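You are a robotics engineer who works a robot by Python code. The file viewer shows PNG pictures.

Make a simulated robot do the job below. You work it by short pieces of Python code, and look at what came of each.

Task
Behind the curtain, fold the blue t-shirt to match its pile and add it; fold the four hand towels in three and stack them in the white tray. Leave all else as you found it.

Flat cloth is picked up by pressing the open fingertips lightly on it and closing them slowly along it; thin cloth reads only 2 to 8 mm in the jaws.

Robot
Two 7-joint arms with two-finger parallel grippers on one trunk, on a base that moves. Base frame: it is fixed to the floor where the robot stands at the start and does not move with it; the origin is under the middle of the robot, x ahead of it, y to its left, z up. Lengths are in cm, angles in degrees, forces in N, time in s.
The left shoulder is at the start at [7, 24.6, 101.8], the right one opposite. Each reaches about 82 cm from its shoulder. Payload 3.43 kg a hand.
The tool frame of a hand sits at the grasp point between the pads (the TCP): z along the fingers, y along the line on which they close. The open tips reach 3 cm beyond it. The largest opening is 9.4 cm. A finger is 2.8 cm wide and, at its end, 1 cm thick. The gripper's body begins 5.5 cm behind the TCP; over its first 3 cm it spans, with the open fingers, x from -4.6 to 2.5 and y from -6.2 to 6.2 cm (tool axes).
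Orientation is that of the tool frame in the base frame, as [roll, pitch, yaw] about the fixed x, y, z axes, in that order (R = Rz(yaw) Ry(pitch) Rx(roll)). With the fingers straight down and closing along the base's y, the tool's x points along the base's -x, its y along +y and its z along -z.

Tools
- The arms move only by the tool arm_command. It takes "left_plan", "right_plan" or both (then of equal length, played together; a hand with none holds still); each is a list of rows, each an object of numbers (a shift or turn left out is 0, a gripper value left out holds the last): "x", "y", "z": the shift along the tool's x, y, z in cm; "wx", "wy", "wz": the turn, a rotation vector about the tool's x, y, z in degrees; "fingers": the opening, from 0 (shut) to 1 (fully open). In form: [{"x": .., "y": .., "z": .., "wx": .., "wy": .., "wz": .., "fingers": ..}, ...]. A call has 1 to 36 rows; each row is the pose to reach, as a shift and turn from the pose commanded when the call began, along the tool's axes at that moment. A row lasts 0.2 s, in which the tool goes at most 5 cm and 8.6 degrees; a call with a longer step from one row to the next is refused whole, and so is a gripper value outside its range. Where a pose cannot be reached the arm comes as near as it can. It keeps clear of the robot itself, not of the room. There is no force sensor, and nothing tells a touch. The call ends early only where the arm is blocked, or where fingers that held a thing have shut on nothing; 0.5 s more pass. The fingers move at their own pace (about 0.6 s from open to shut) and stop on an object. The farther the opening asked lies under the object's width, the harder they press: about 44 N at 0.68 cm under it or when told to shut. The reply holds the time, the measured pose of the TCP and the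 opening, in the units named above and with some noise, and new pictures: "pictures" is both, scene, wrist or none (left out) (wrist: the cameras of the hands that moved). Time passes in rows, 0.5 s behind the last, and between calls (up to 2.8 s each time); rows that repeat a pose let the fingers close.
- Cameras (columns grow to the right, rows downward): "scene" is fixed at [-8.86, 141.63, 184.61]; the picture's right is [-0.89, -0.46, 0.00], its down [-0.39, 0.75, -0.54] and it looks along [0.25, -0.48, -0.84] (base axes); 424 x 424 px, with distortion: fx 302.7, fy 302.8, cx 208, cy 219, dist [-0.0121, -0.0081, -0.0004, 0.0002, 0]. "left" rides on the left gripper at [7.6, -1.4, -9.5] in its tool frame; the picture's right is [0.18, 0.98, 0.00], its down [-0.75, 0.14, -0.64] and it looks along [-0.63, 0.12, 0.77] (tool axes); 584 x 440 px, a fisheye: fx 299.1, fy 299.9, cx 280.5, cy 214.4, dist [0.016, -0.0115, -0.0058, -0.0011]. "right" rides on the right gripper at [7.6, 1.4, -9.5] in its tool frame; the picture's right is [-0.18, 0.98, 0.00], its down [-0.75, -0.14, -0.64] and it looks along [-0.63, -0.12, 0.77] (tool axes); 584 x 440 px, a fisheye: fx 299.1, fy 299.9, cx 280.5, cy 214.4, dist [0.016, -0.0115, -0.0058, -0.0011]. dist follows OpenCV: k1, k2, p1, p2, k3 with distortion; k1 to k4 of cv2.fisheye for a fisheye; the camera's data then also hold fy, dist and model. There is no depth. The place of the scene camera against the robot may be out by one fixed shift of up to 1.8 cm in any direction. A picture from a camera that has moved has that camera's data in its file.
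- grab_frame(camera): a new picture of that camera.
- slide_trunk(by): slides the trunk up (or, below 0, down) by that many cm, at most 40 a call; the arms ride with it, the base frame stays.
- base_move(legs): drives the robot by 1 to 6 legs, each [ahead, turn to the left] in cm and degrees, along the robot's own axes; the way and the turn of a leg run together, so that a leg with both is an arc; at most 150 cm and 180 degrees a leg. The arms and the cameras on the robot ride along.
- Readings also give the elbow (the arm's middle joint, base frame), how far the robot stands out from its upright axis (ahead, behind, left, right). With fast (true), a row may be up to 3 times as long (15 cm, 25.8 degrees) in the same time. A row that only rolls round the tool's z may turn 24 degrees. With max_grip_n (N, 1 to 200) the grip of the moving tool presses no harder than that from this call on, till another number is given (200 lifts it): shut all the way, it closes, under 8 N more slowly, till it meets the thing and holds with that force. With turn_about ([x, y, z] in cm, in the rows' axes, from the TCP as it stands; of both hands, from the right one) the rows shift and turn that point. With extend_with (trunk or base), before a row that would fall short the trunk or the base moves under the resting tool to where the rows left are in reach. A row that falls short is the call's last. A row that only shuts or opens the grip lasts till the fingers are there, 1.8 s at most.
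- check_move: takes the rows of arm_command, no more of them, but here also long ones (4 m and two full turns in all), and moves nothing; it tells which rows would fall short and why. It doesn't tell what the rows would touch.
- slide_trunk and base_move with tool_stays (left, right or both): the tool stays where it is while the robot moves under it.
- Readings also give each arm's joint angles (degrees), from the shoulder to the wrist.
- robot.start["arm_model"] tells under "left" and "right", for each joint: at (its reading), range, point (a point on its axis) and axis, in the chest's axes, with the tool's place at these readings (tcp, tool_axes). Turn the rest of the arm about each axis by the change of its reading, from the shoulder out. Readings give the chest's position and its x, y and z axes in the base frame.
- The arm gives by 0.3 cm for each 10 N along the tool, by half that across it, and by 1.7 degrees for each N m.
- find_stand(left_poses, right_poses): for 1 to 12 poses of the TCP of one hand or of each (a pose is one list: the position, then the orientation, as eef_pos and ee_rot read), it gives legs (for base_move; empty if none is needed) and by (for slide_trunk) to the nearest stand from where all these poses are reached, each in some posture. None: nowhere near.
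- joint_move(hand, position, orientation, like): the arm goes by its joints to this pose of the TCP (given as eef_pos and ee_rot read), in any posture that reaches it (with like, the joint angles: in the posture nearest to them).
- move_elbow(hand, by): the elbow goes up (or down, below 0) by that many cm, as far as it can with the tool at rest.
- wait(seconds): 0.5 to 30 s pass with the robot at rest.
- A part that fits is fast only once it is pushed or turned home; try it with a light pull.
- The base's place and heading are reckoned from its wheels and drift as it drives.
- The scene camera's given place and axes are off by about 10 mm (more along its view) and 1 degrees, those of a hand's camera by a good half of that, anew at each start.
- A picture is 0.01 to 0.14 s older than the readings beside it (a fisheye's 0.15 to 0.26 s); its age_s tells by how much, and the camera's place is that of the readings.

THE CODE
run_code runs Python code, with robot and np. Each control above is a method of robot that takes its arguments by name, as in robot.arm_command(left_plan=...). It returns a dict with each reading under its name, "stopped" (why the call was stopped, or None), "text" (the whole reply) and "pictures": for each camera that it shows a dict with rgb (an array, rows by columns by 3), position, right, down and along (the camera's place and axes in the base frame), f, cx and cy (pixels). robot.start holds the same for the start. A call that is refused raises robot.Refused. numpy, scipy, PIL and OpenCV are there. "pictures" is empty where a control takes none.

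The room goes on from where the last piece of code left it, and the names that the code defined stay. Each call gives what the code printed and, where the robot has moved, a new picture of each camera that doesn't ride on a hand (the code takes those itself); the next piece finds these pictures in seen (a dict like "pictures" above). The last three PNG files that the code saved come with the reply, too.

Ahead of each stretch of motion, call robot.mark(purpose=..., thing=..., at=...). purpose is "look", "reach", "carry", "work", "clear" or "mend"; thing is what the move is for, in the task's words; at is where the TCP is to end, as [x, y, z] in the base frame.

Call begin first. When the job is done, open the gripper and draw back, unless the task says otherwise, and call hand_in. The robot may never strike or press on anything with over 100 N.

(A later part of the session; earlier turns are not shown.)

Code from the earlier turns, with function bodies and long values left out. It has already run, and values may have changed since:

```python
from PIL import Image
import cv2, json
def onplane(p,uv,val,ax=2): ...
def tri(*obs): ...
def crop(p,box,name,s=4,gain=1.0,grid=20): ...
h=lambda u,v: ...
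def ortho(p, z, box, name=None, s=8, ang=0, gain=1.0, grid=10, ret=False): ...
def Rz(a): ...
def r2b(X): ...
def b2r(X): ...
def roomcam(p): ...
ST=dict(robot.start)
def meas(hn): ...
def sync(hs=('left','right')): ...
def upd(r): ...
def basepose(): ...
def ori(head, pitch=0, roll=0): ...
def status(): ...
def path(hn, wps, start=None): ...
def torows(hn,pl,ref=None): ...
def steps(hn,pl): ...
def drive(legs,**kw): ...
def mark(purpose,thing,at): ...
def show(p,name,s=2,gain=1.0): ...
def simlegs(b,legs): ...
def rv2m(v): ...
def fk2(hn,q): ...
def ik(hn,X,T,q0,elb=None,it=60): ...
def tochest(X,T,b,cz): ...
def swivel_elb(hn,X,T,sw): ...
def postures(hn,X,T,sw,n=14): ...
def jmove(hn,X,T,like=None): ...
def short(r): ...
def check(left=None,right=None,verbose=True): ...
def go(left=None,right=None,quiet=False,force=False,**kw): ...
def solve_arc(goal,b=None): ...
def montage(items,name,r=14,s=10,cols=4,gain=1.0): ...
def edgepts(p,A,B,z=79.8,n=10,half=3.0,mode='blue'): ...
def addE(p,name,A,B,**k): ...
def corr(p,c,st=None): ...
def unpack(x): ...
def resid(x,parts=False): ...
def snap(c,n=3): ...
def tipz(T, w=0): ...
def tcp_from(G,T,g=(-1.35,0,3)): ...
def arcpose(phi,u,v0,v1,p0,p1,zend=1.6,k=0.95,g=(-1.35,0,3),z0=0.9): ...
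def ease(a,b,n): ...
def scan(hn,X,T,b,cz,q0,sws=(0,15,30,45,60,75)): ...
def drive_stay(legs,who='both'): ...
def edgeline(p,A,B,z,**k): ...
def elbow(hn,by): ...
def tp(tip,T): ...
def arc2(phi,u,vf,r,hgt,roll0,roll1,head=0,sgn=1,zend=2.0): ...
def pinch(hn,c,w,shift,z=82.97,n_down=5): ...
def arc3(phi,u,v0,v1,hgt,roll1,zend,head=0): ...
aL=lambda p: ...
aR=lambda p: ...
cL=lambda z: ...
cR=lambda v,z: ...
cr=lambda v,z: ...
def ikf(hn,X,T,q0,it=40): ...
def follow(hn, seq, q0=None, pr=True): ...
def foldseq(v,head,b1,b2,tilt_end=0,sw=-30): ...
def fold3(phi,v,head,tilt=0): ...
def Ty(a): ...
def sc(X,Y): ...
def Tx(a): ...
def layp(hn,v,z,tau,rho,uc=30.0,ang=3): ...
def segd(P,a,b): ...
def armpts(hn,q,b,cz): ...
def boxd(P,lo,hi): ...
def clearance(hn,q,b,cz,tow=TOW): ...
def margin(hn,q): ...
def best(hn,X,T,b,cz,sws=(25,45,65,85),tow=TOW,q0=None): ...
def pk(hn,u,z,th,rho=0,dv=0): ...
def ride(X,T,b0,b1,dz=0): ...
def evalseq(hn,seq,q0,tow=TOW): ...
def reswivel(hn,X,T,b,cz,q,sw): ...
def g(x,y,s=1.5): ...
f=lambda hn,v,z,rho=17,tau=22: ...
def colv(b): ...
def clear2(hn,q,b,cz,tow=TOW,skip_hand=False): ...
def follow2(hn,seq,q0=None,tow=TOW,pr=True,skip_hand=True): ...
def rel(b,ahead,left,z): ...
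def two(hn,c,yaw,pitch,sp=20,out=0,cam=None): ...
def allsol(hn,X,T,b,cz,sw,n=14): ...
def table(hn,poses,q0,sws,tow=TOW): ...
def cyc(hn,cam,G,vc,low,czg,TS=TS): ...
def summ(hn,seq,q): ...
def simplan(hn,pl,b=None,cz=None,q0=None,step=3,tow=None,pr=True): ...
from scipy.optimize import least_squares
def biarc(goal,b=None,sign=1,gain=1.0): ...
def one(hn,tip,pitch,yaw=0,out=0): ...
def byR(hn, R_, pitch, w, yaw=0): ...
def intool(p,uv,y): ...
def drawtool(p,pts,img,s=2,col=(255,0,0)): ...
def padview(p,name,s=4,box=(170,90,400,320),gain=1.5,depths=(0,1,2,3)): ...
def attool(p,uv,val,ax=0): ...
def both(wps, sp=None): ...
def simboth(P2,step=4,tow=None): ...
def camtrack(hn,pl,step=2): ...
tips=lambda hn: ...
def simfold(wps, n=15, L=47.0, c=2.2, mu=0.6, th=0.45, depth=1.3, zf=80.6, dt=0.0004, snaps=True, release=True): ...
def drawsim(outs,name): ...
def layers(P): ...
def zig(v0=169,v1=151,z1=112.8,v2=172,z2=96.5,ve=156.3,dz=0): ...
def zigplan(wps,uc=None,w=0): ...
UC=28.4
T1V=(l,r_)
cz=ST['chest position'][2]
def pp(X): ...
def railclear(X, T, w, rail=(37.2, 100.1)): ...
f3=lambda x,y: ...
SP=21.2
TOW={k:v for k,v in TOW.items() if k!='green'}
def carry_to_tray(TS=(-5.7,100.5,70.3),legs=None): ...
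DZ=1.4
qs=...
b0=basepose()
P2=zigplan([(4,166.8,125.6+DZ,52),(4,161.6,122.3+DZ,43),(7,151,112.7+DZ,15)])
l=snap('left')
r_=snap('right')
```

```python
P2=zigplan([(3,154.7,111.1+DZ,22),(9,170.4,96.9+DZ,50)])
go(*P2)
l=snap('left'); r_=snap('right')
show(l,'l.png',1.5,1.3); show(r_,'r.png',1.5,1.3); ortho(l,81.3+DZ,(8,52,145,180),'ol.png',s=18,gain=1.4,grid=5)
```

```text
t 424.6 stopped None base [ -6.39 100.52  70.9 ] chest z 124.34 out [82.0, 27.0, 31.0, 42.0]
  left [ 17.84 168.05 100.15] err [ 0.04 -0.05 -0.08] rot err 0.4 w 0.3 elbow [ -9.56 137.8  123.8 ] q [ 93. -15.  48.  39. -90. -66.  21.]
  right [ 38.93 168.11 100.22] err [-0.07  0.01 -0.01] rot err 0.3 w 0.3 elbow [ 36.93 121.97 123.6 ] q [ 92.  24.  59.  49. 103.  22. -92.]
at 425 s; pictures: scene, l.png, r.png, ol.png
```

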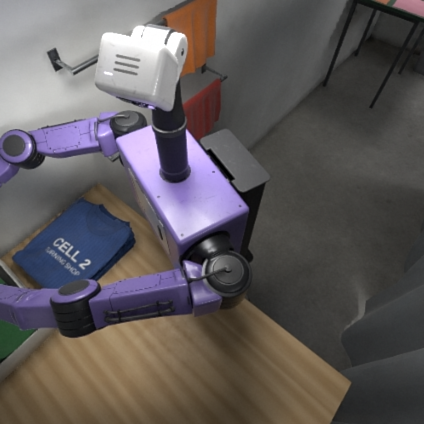

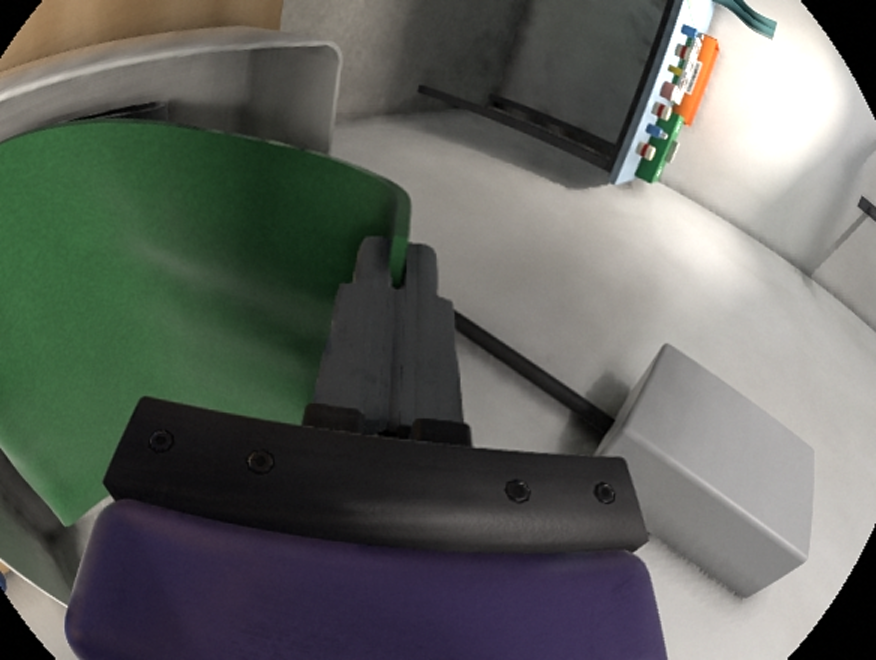

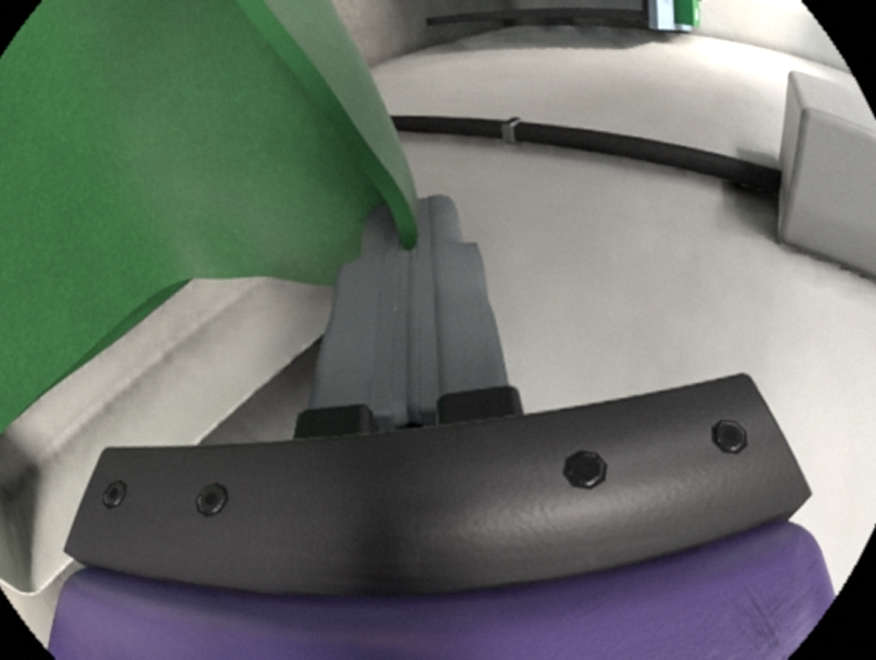

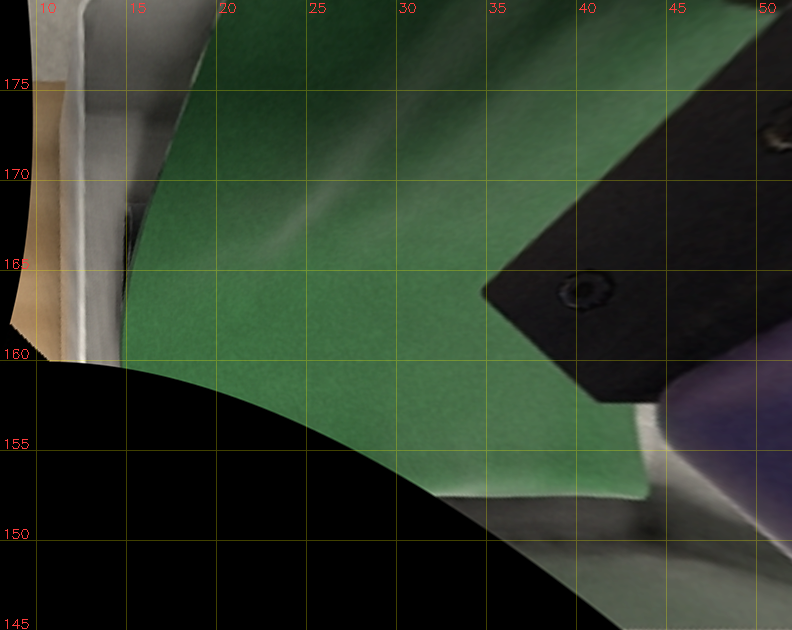

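```python
P2=zigplan([(3,168.0,94.7+DZ,45),(8,156.2,86.3+DZ,25),(3,154.6,84.4+DZ,22)])
go(*P2)
l=snap('left'); r_=snap('right')
show(l,'l.png',1.5,1.5); show(r_,'r.png',1.5,1.3); ortho(l,82+DZ,(8,52,145,180),'ol.png',s=18,gain=1.4,grid=5)
```

```text
t 428.4 stopped None base [ -6.39 100.52  70.9 ] chest z 124.28 out [68.0, 27.0, 31.0, 46.0]
  left [ 17.82 153.47  88.56] err [ 0.02 -0.01 -0.02] rot err 0.0 w 0.3 elbow [-11.24 138.84 121.4 ] q [ 87. -11.  56.  55. -77. -71.  23.]
  right [ 39.04 153.51  88.56] err [ 0.04  0.03 -0.02] rot err 0.2 w 0.3 elbow [ 40.24 118.84 125.5 ] q [ 98.  32.  43.  70.  99.  36. -86.]
at 428 s; pictures: scene, l.png, r.png, ol.png
```

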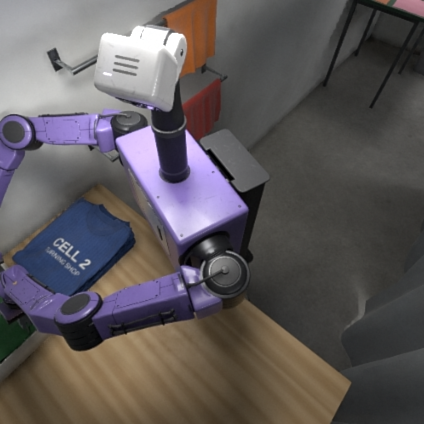

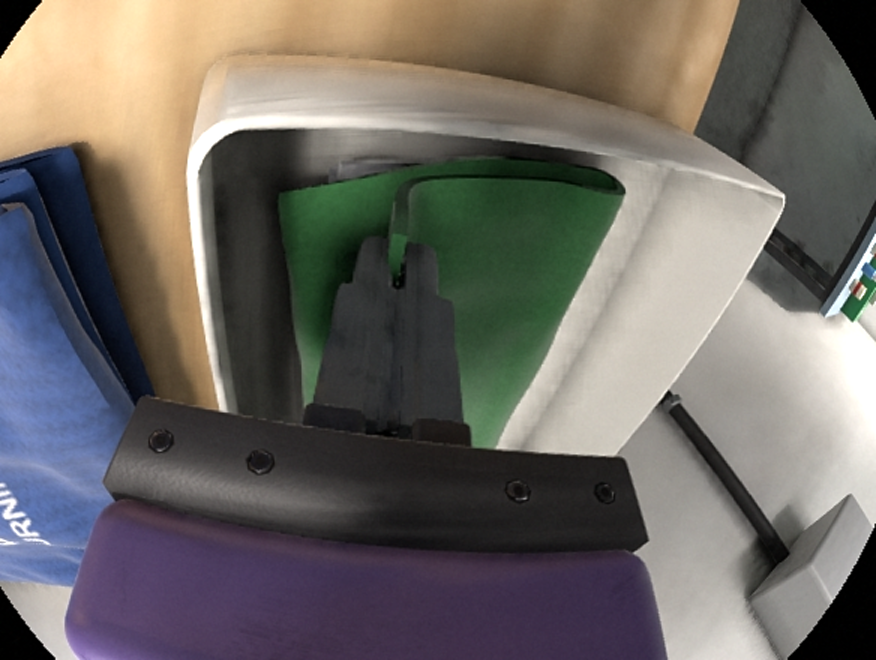

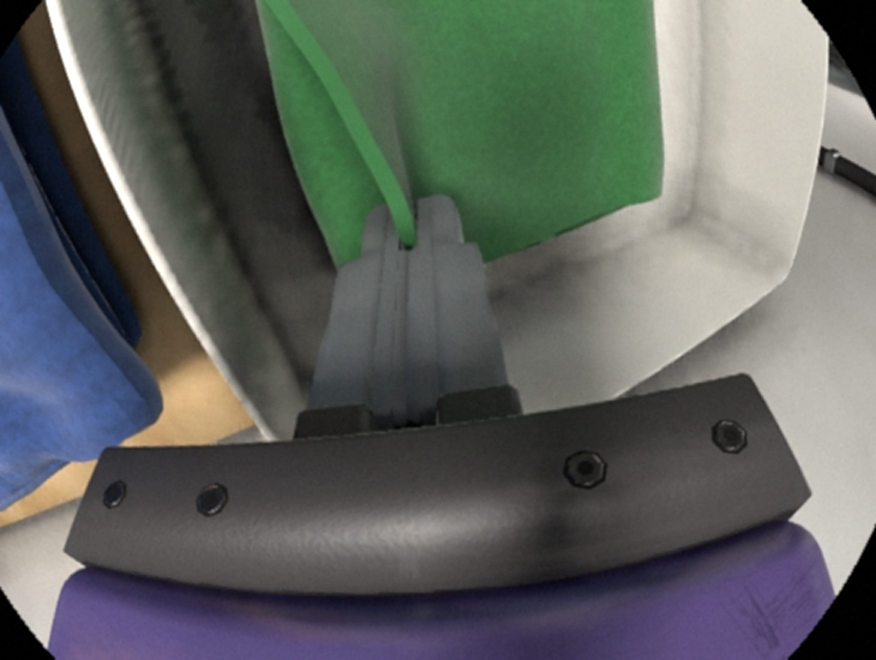

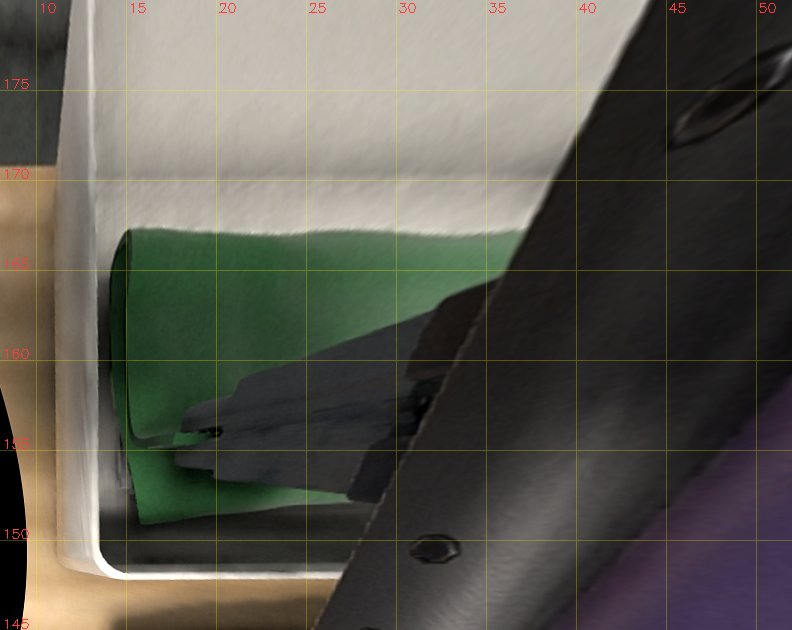

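```python
mark('clear','green hand towel: let go on the stack',[UC-2,154,109])
P2=both([(3,(UC,154.7,84.5+DZ),90,21,2.1),(3,(UC,153.5,85.7+DZ),90,13,2.1),(3,(UC,153.5,93),90,12,2.6),(5,(UC-2,155,106),88,22,3.6)])
go(*P2)
l=snap('left'); r_=snap('right'); T2V=(l,r_)
show(l,'l.png',1.5,1.3); show(r_,'r.png',1.5,1.3); ortho(l,82+DZ,(8,52,145,180),'ol.png',s=18,gain=1.3,grid=5)
```

```text
t 431.8 stopped None base [ -6.39 100.52  70.9 ] chest z 124.3 out [68.0, 27.0, 31.0, 48.0]
  left [ 15.79 154.24 108.73] err [ 0.02 -0.01 -0.05] rot err 0.2 w 3.6 elbow [-16.68 140.53 133.1 ] q [110.   1.  67.  73. -61. -88.  23.]
  right [ 36.96 153.53 108.74] err [ 0.01  0.02 -0.04] rot err 0.1 w 3.6 elbow [ 40.55 114.5  136.3 ] q [124.  36.  42.  84. 100.  57. -88.]
at 432 s; pictures: scene, l.png, r.png, ol.png
```

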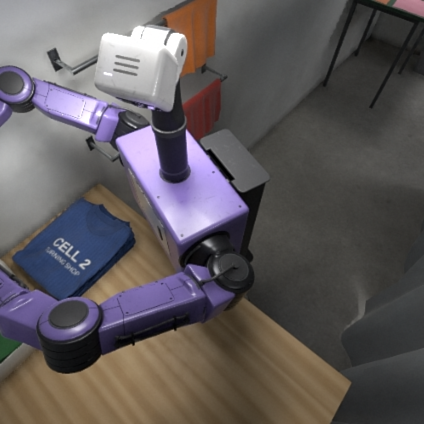

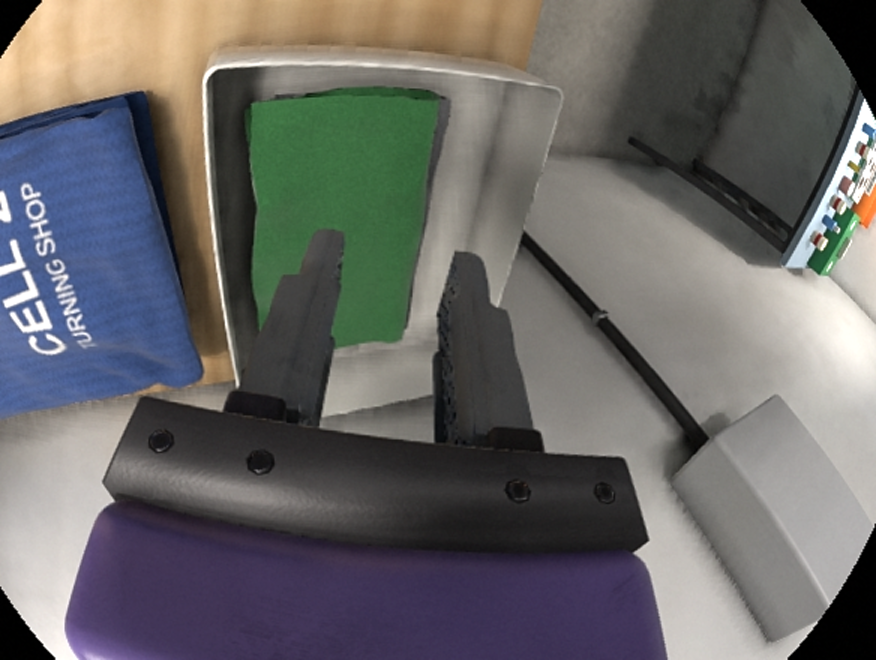

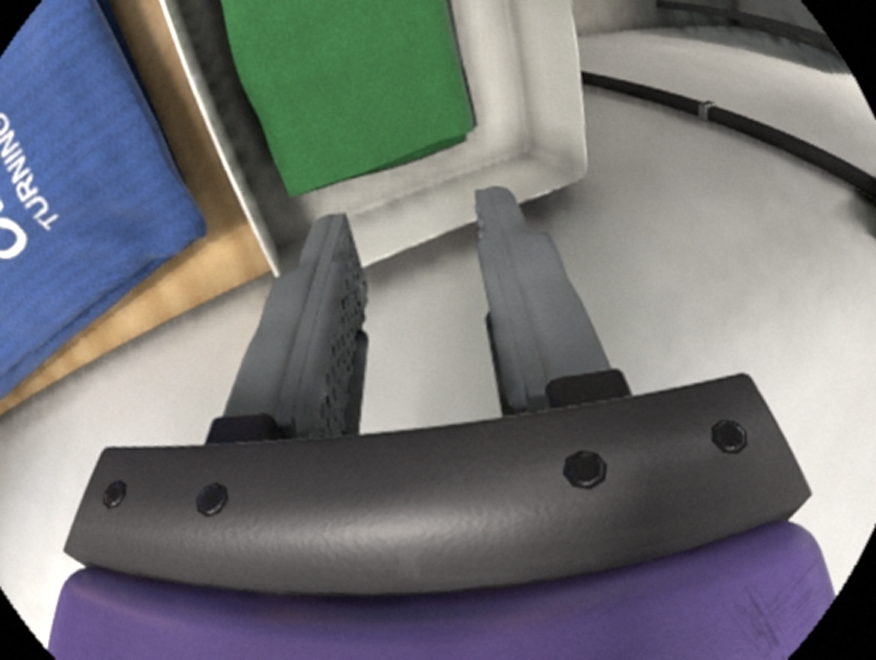

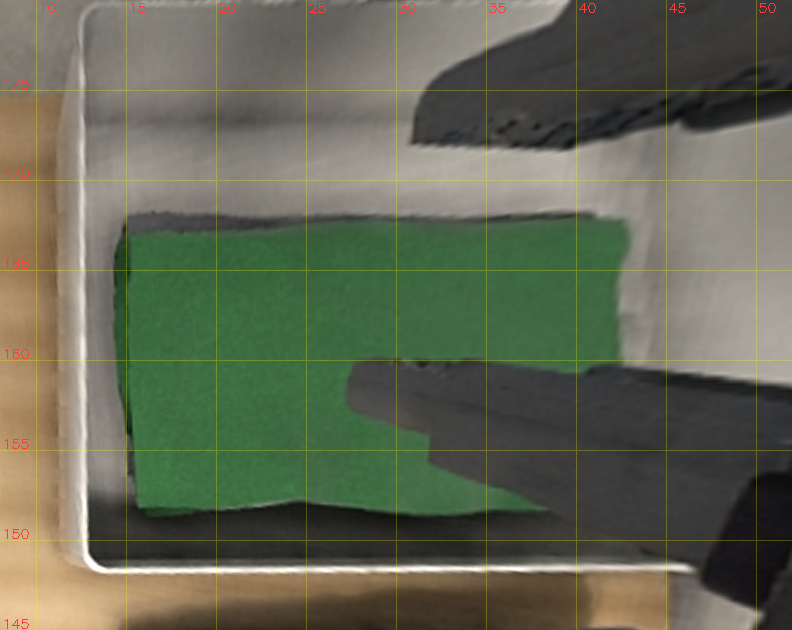

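```python
def straight_arc(goal,sign,b=None,arcfirst=False):
    b=b or basepose(); dth=goal[2]-b[2]
    mk=(lambda p:[[p[1],dth],[p[0],0]]) if arcfirst else (lambda p:[[p[0],0],[p[1],dth]])
    p=least_squares(lambda p:simlegs(b,mk(p))[-1][:2]-goal[:2],[sign*40,sign*10]).x; return mk(p)
b0=basepose(); cz=ST['chest position'][2]
mark('reach','red hand towel: its bottom edge',[35,49,79])
P2=both([(10,rel(b0,59,4,115),b0[2],70,4.2)],sp=20.5)
print(check(*P2)); qs=simboth(P2,10)
legs=straight_arc((-32,37,9),-1); print(np.round(legs,1)); sl=simlegs(b0,legs); print(max(colv(b) for b in sl))
cls=[]
for hn,pl in zip(('left','right'),P2):
    print(hn,[ (ride(*pl[-1][:2],b0,tuple(b))[0][:2]).round(0).tolist() for b in sl[20::4]])
    cls.append([round(clear2(hn,qs[hn],tuple(b),cz,TOW)[0]) for b in sl[::4]])
print(cls)
if np.min(cls)>=5:
    go(*P2); legs[1][1]-=1.0; drive(legs)
    l=snap('left',4); r_=snap('right',4); FAR3=(l,r_)
    show(l,'l.png',1.5,1.1); show(r_,'r.png',1.5,1.1)
```

```text
left 10 rows, max step 1.9 cm 5.1 deg
right 10 rows, max step 2.0 cm 5.1 deg
every row is in reach
True
  l [ -1. 161. 115.] hd 71 q [ 129.   41.   48.  128. -132.  -77.   44.] e 0.0 m 16 cl 28.6 curtain elb [-37. 139. 137.]
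  r [ 19. 154. 115.] hd 71 q [139.  13.  42. 120.  19.  73.  19.] e 0.0 m 24 cl 11.0 rail elb [ 30. 117. 144.]
[[-62.7   0. ]
 [ -7.  -61.9]]
98.1195568507338
left [[-22.0, 99.0], [-10.0, 95.0], [0.0, 89.0], [9.0, 81.0], [16.0, 71.0], [21.0, 60.0]]
right [[-3.0, 92.0], [7.0, 85.0], [15.0, 75.0], [21.0, 64.0], [24.0, 52.0], [24.0, 40.0]]
[[27, 25, 20, 16, 12, 8, 17, 25, 29, 23, 18], [11, 11, 14, 18, 21, 24, 22, 22, 17, 15, 15]]
t 434.5 stopped None base [ -6.39 100.52  70.9 ] chest z 124.26 out [60.0, 27.0, 50.0, 37.0]
  left [ -1.45 158.29 116.05] err [0.01 0.02 0.02] rot err 0.1 w 4.19 elbow [-37.89 139.42 136.2 ] q [ 126.   42.   51.  127. -132.  -78.   42.]
  right [ 17.87 151.58 116.01] err [-0.03  0.02 -0.02] rot err 0.1 w 4.19 elbow [ 31.12 117.   143.8 ] q [138.  15.  43. 120.  18.  74.  18.]
t 441.3 stopped None base [-32.03  35.51   5.7 ] chest z 124.26 out [60.0, 27.0, 50.0, 37.0]
  left [ 22.35  55.07 116.02] err [0. 0. 0.] rot err 0.0 w 4.19 elbow [ -9.96  80.37 136.3 ] q [ 126.   42.   51.  127. -131.  -79.   42.]
  right [ 24.25  34.68 116.  ] err [0. 0. 0.] rot err 0.0 w 4.19 elbow [ -1.76   8.32 143.8 ] q [138.  15.  43. 121.  18.  74.  18.]
at 441 s; pictures: scene, l.png, r.png
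```

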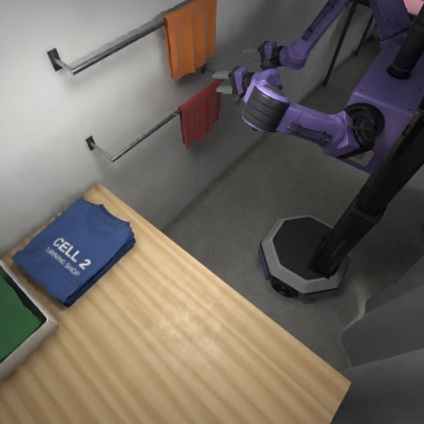

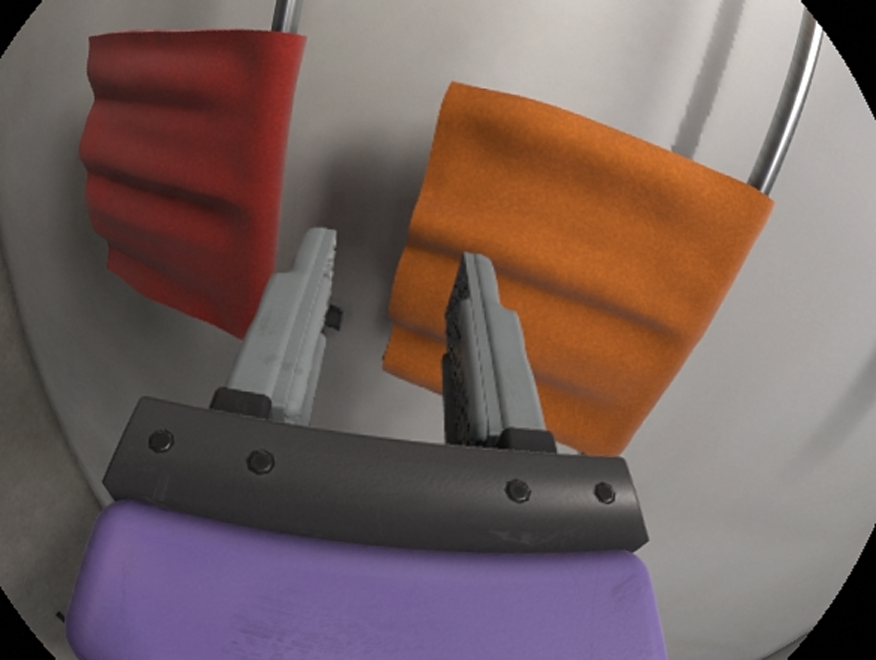

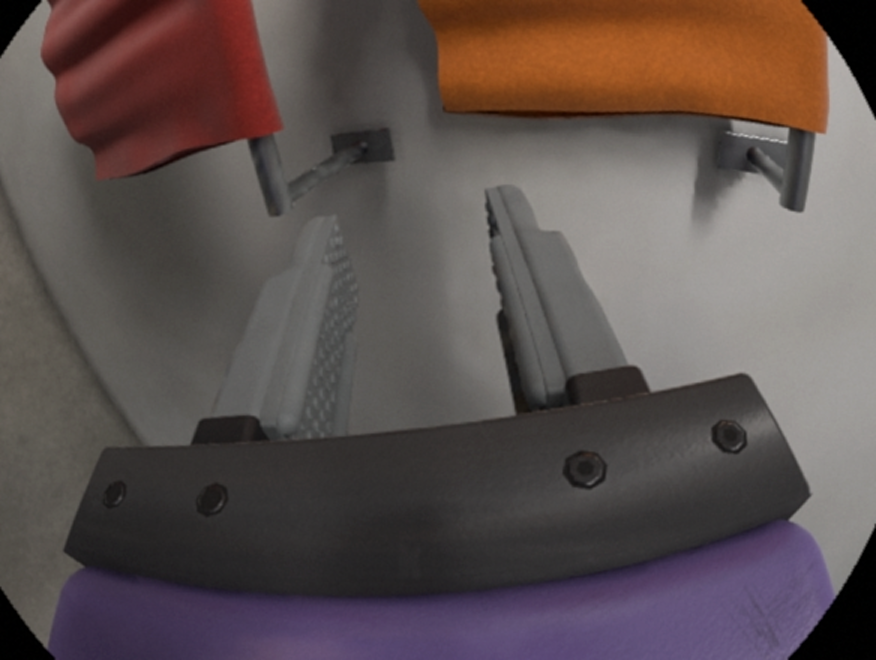

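```python
r=robot.slide_trunk(by=-37); upd(r); sync(); status()
l=snap('left',4); r_=snap('right',4); MID3=(l,r_)
P2=both([(6,(28,47.5,75.5),4,98,5),(6,(32,48.9,74),0,124,5.5)],sp=20)
print(check(*P2)); simboth(P2,6)
go(*P2)
l=snap('left',5); r_=snap('right',5); NEAR3=(l,r_)
show(l,'l.png',2,1.3); show(r_,'r.png',2,1.3)
Image.fromarray(np.hstack([cv2.resize(np.clip(p['rgb']*1.3,0,255).astype(np.uint8),None,fx=1.5,fy=1.5,interpolation=cv2.INTER_CUBIC) for p in MID3])).save('m.png')
```

```text
t 446.3 stopped None base [-32.03  35.51   5.7 ] chest z 87.19 out [60.0, 27.0, 50.0, 37.0]
  left [22.38 55.07 79.14] err [0. 0. 0.] rot err 0.0 w 4.19 elbow [-9.96 80.37 99.2 ] q [ 126.   42.   51.  127. -131.  -79.   42.]
  right [24.27 34.72 79.13] err [0. 0. 0.] rot err 0.0 w 4.19 elbow [ -1.84   8.2  106.8 ] q [138.  15.  43. 120.  18.  74.  17.]
left 12 rows, max step 1.2 cm 4.7 deg
right 12 rows, max step 0.9 cm 4.7 deg
every row is in reach
True
  l [27. 57. 76.] hd 6 q [ 126.   16.   22.  120. -150. -106.   97.] e 0.0 m 14 cl 22.6 red elb [ -4.  70. 102.]
  l [32. 59. 74.] hd 6 q [ 105.    6.   15.   90. -146. -133.  126.] e 0.0 m 18 cl 19.4 red elb [ 1. 66. 92.]
  r [29. 38. 76.] hd 6 q [123.  -6.  33. 109. -17. 111.  25.] e 0.0 m 17 cl 21.2 red elb [  2.  19. 101.]
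  r [32. 39. 74.] hd 6 q [ 97.  -8.  32.  79. -57. 139.   1.] e 0.0 m 15 cl 19.4 red elb [ 5. 20. 88.]
t 449.3 stopped None base [-32.03  35.51   5.7 ] chest z 87.23 out [69.0, 27.0, 38.0, 31.0]
  left [29.42 58.93 72.24] err [-0.09  0.03 -0.08] rot err 0.2 w 5.51 elbow [-0.41 69.98 90.  ] q [ 101.   15.   25.   88. -162. -127.  114.]
  right [29.45 38.94 72.19] err [-0.06  0.04 -0.13] rot err 0.2 w 5.48 elbow [ 3.24 24.09 89.8 ] q [101. -17.  21.  78. -40. 137.  12.]
at 449 s; pictures: scene, l.png, r.png, m.png
```

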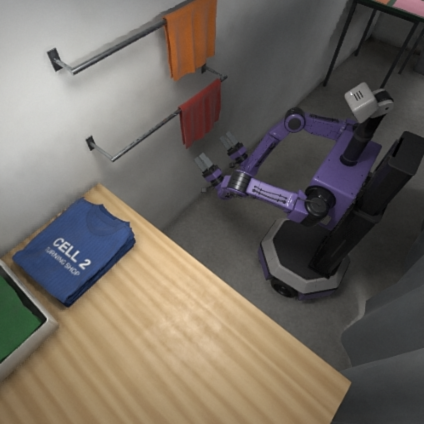

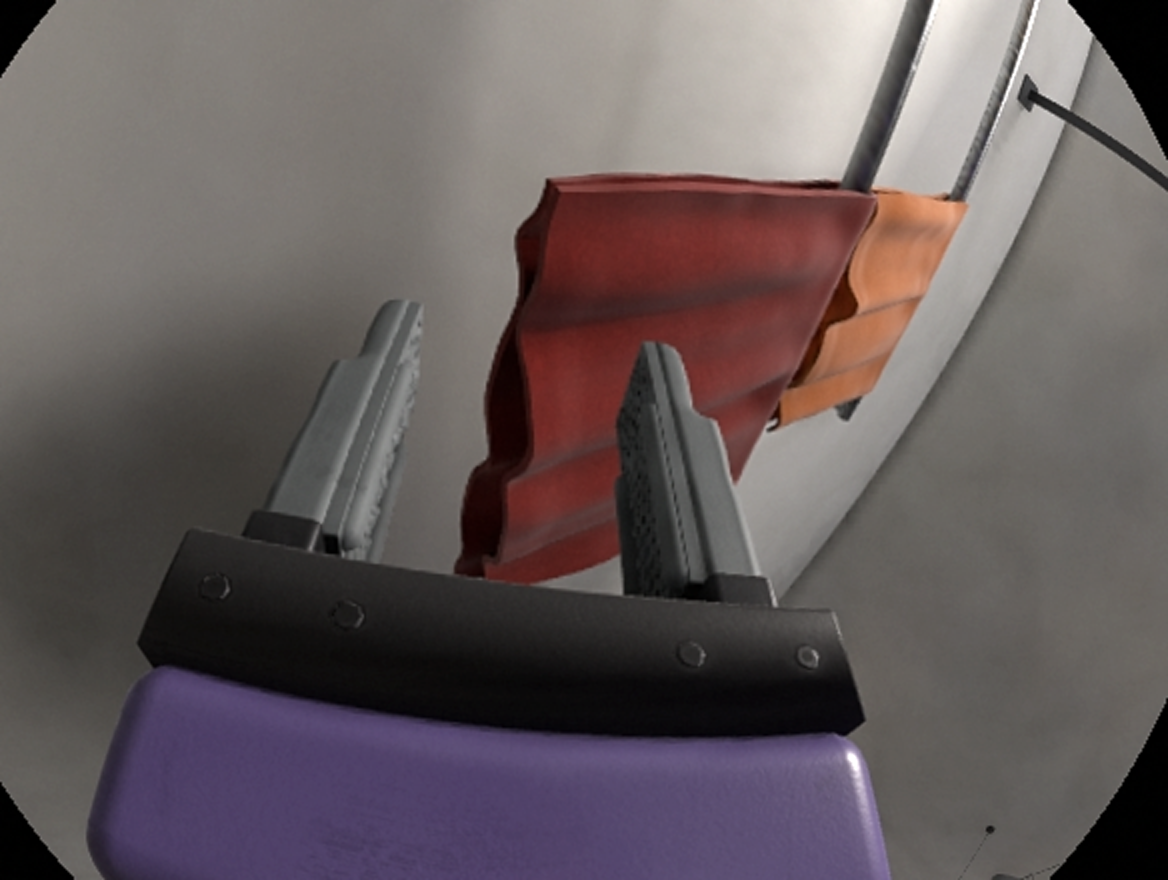

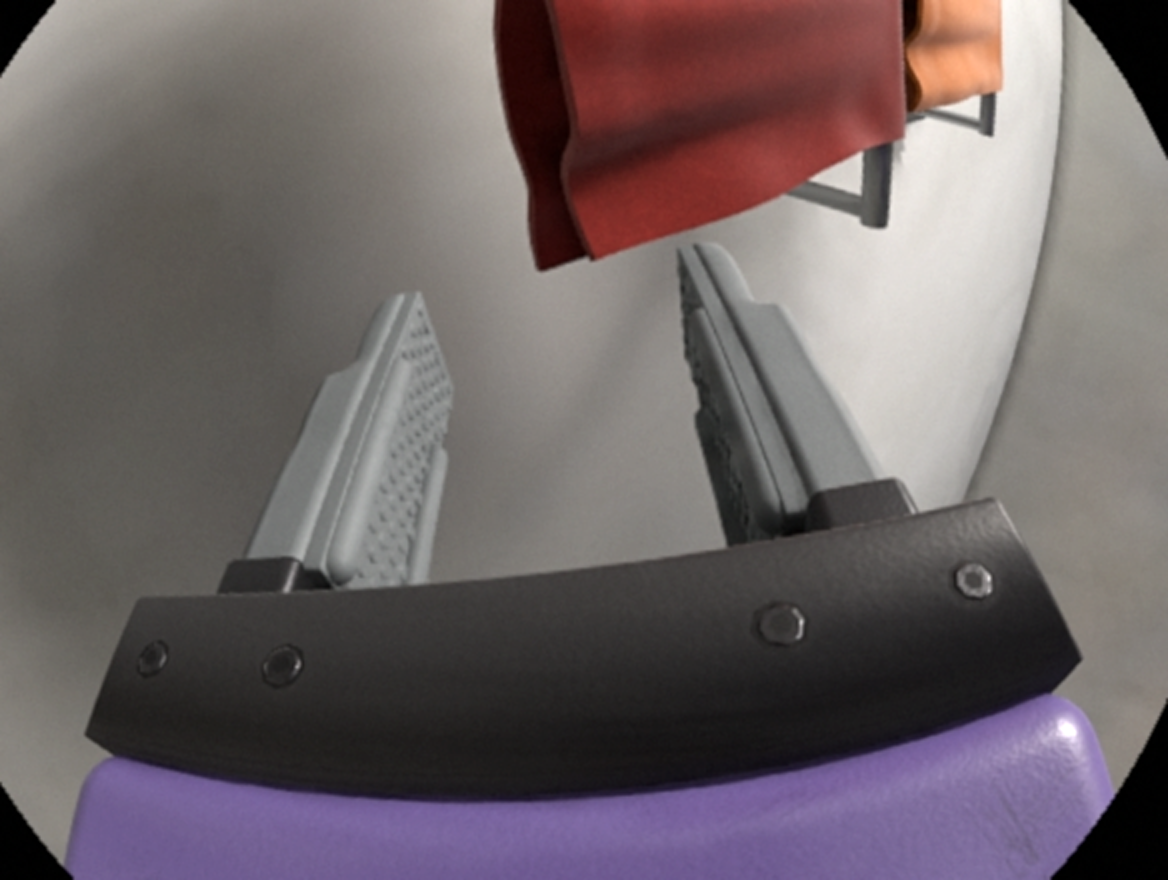

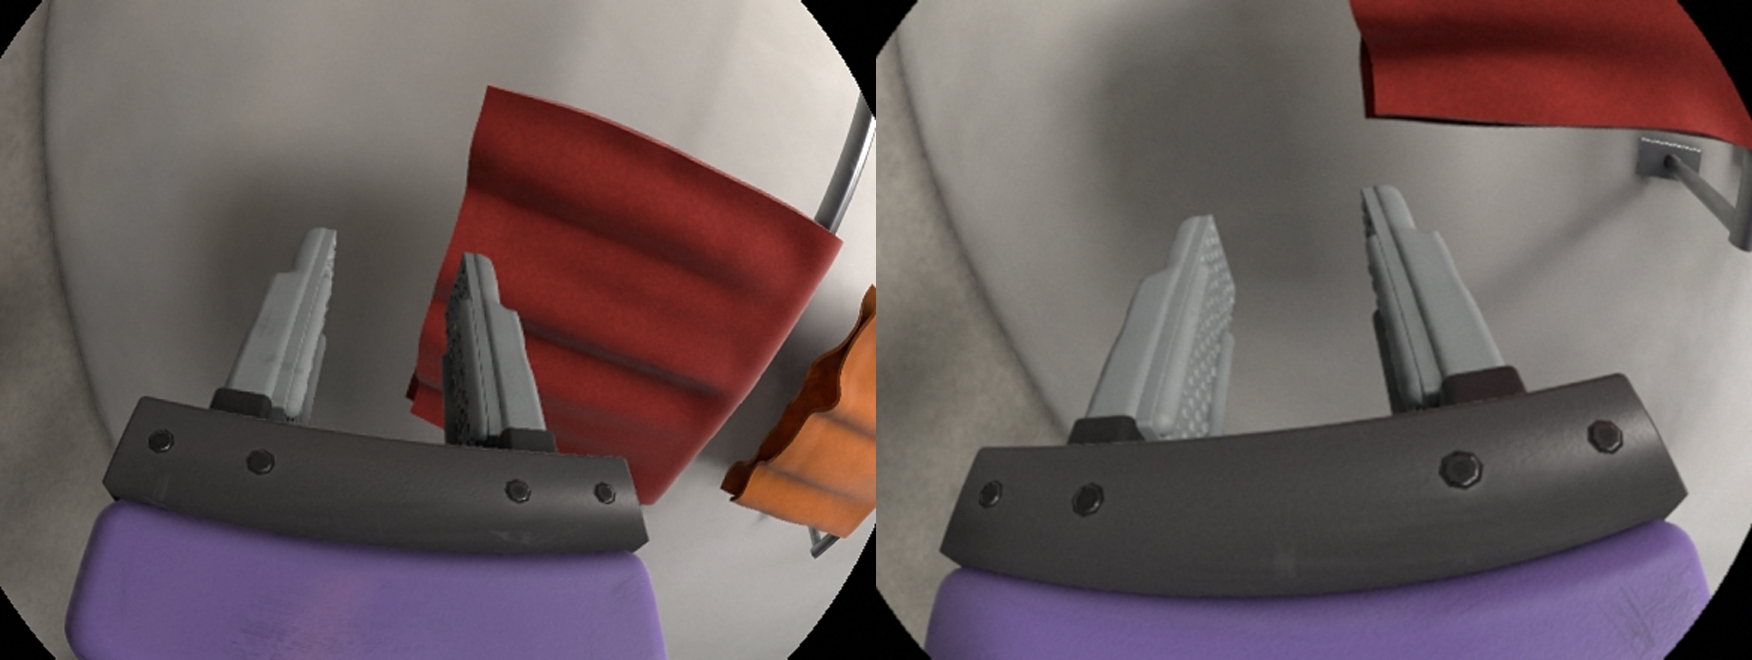

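```python
print('front L',tri((l,h(550,190)),(MID3[0],g(488,86)),(FAR3[0],g(90,37))))
print('front R',tri((r_,h(591,260)),(MID3[1],g(1374-876,117)),(FAR3[1],g(98,180)),(MID3[0],g(411,412))))
print('back R',tri((r_,h(539,270)),(MID3[1],g(1366-876,118)),(MID3[0],g(405,395))))
print('rail end',tri((r_,h(874,224)),(FAR3[1],g(279,211))))
print(l['position'],r_['position'])
ortho(l,78.0,(30,46,32,66),'ol.png',s=28,gain=2.4,grid=2); ortho(r_,78.7,(30,46,32,50),'or.png',s=36,gain=2.4,grid=1); crop(l,(235,75,330,190),'c.png',s=8,gain=2.6)
```

```text
front L (array([37.25, 61.77, 77.45]), array([0.09, 0.1 , 0.11]))
front R (array([37.9 , 36.87, 78.69]), array([0.27, 0.23, 0.16, 0.15]))
back R (array([39.68, 36.52, 77.63]), array([0.19, 0.17, 0.29]))
rail end (array([ 38.43,  31.63, 100.01]), array([0.08, 0.08]))
[21.91 67.81 66.05] [21.8  45.64 68.46]
at 449 s; pictures: ol.png, or.png, c.png
```

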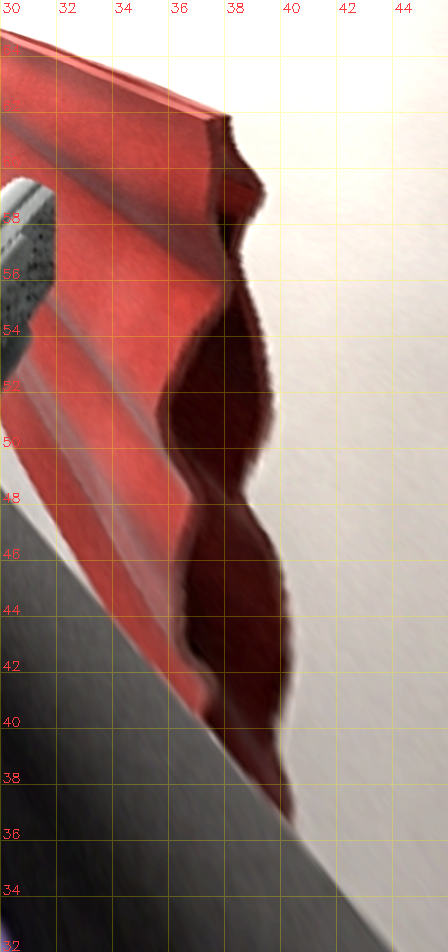

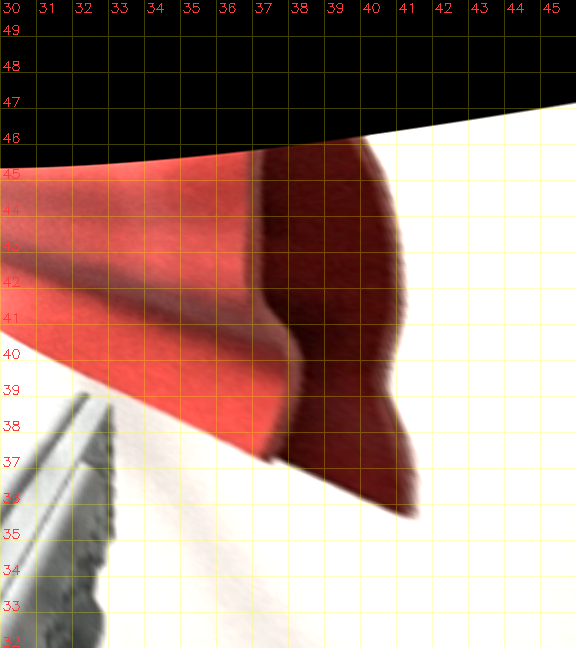

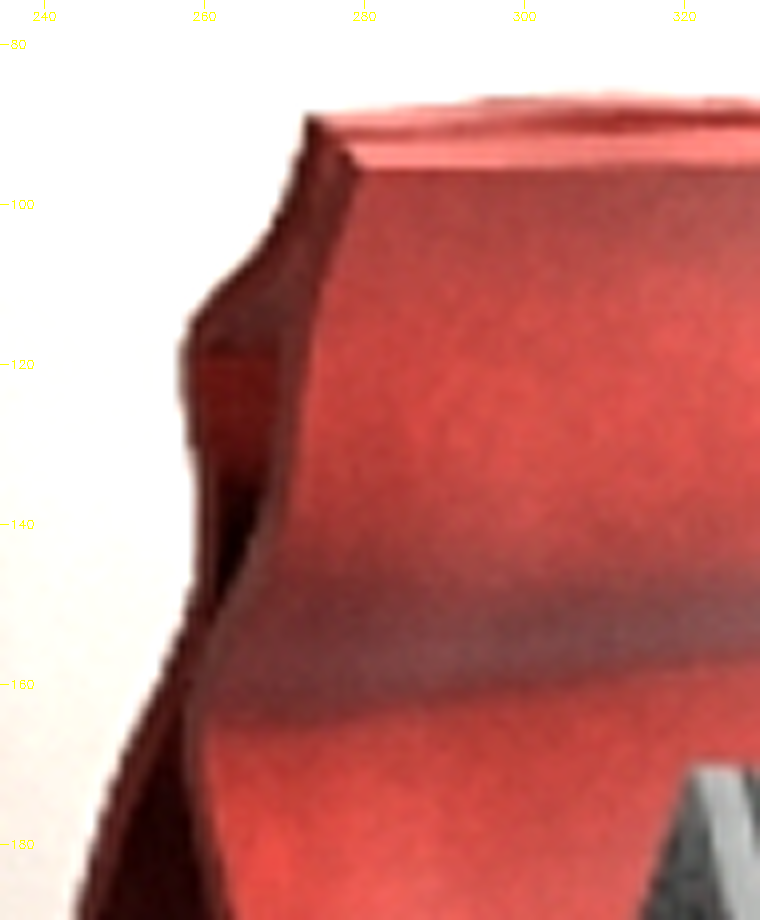

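```python
status()
```

```text
t 449.3 stopped None base [-32.03  35.51   5.7 ] chest z 87.23 out [69.0, 27.0, 38.0, 31.0]
  left [29.42 58.93 72.24] err [-0.09  0.03 -0.08] rot err 0.2 w 5.51 elbow [-0.41 69.98 90.  ] q [ 101.   15.   25.   88. -162. -127.  114.]
  right [29.45 38.94 72.19] err [-0.06  0.04 -0.13] rot err 0.2 w 5.48 elbow [ 3.24 24.09 89.8 ] q [101. -17.  21.  78. -40. 137.  12.]
at 449 s; pictures: none, as the robot has not moved
```

```python
l=snap('left'); r_=snap('right')
show(l,'l.png',2,1.3); show(r_,'r.png',2,1.3)
print(tips('left'),tips('right'),SP)
```

```text
[32.  58.9 74. ] [32.  38.9 74. ] 21.2
at 449 s; pictures: l.png, r.png
```

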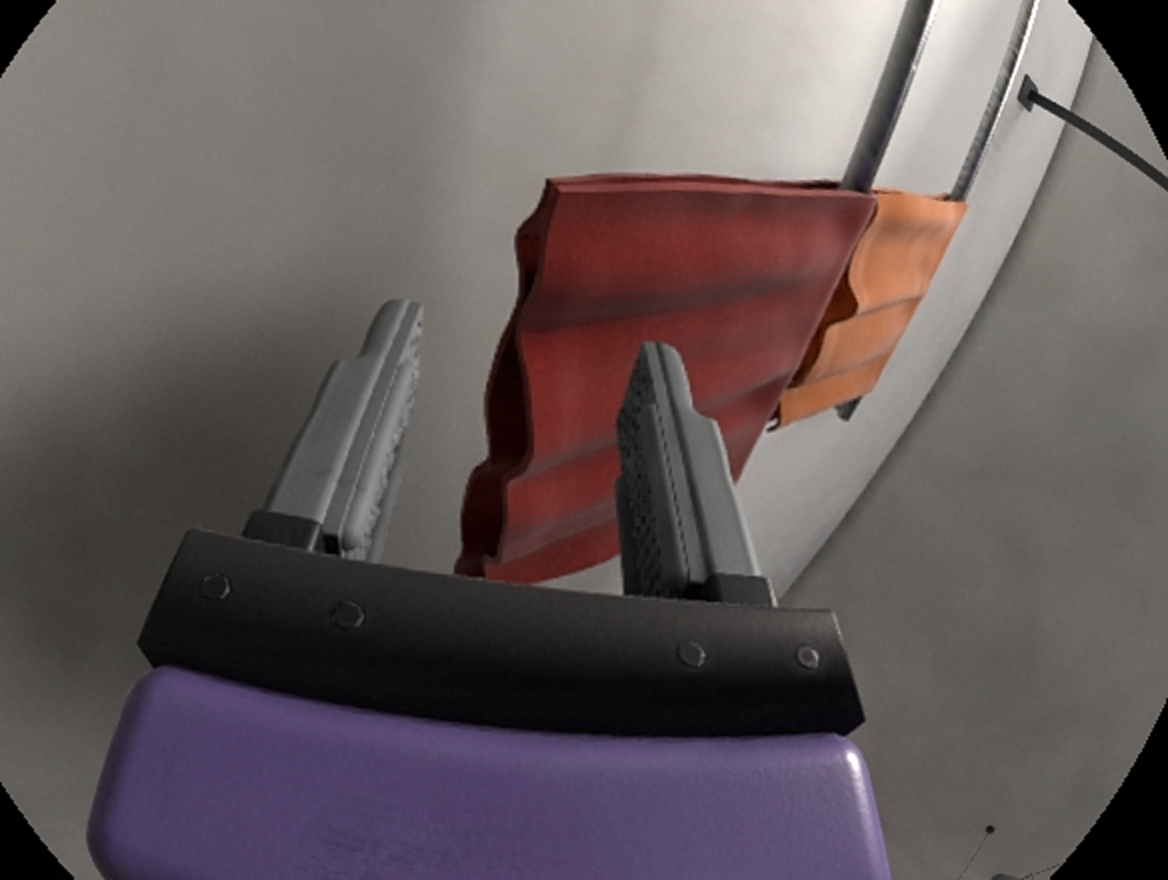

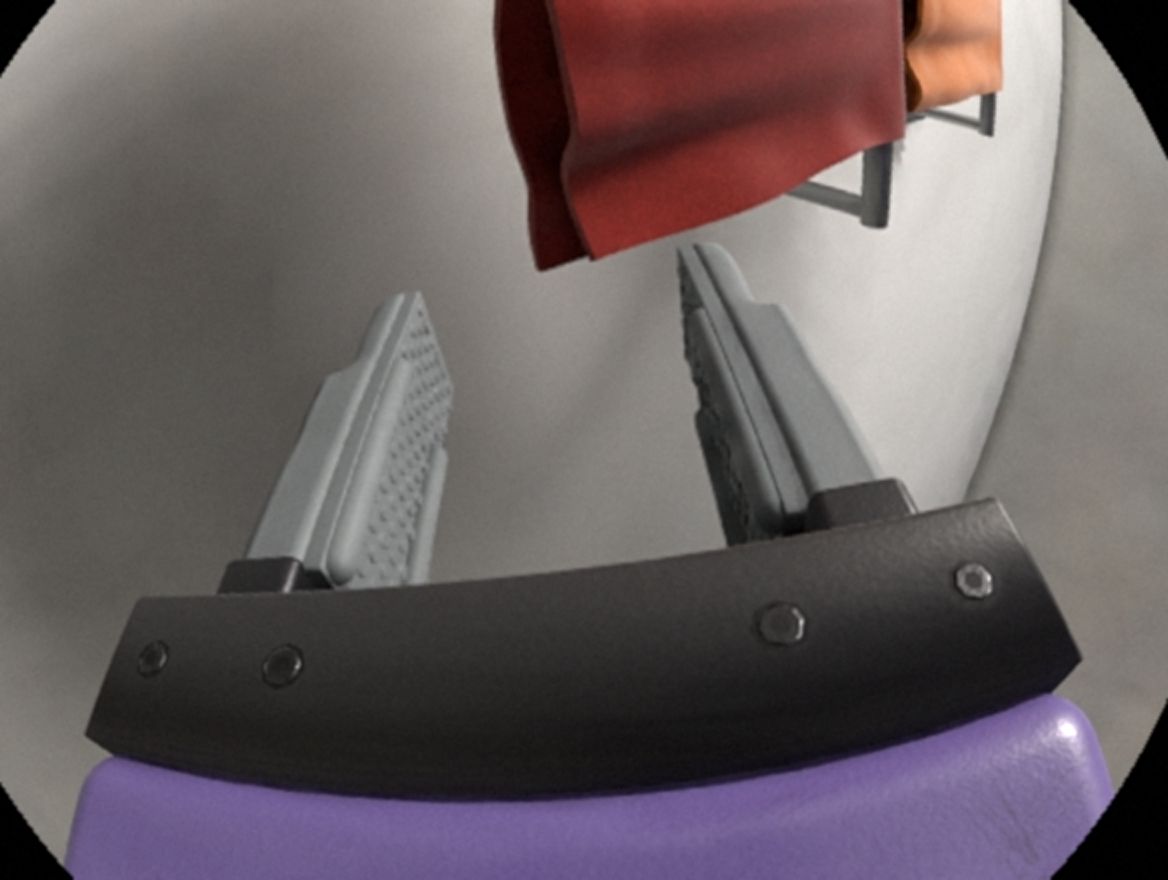

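```python
mark('reach','red hand towel',(38,39.3,78))
PL=path('left',[(5,*byR('left',(35.3,59.3,76.4),129,7),7)])
PR=path('right',[(5,*byR('right',(36.4,39.3,78.0),129,7),7)])
go(PL,PR)
l=snap('left'); r_=snap('right'); N3b=(l,r_)
padview(l,'l.png',4,(150,40,420,320)); padview(r_,'r.png',4,(150,40,420,320))
```

```text
t 450.9 stopped None base [-32.03  35.51   5.7 ] chest z 87.19 out [70.0, 27.0, 35.0, 31.0]
  left [30.71 59.34 77.09] err [-0.05  0.04 -0.14] rot err 0.4 w 7.0 elbow [-0.29 67.75 93.4 ] q [ 108.   10.   19.   88. -154. -130.  121.]
  right [31.84 39.25 78.72] err [-0.02 -0.05 -0.11] rot err 0.2 w 7.0 elbow [ 4.13 21.22 92.  ] q [105. -10.  28.  77. -48. 133.   8.]
at 451 s; pictures: scene, l.png, r.png
```

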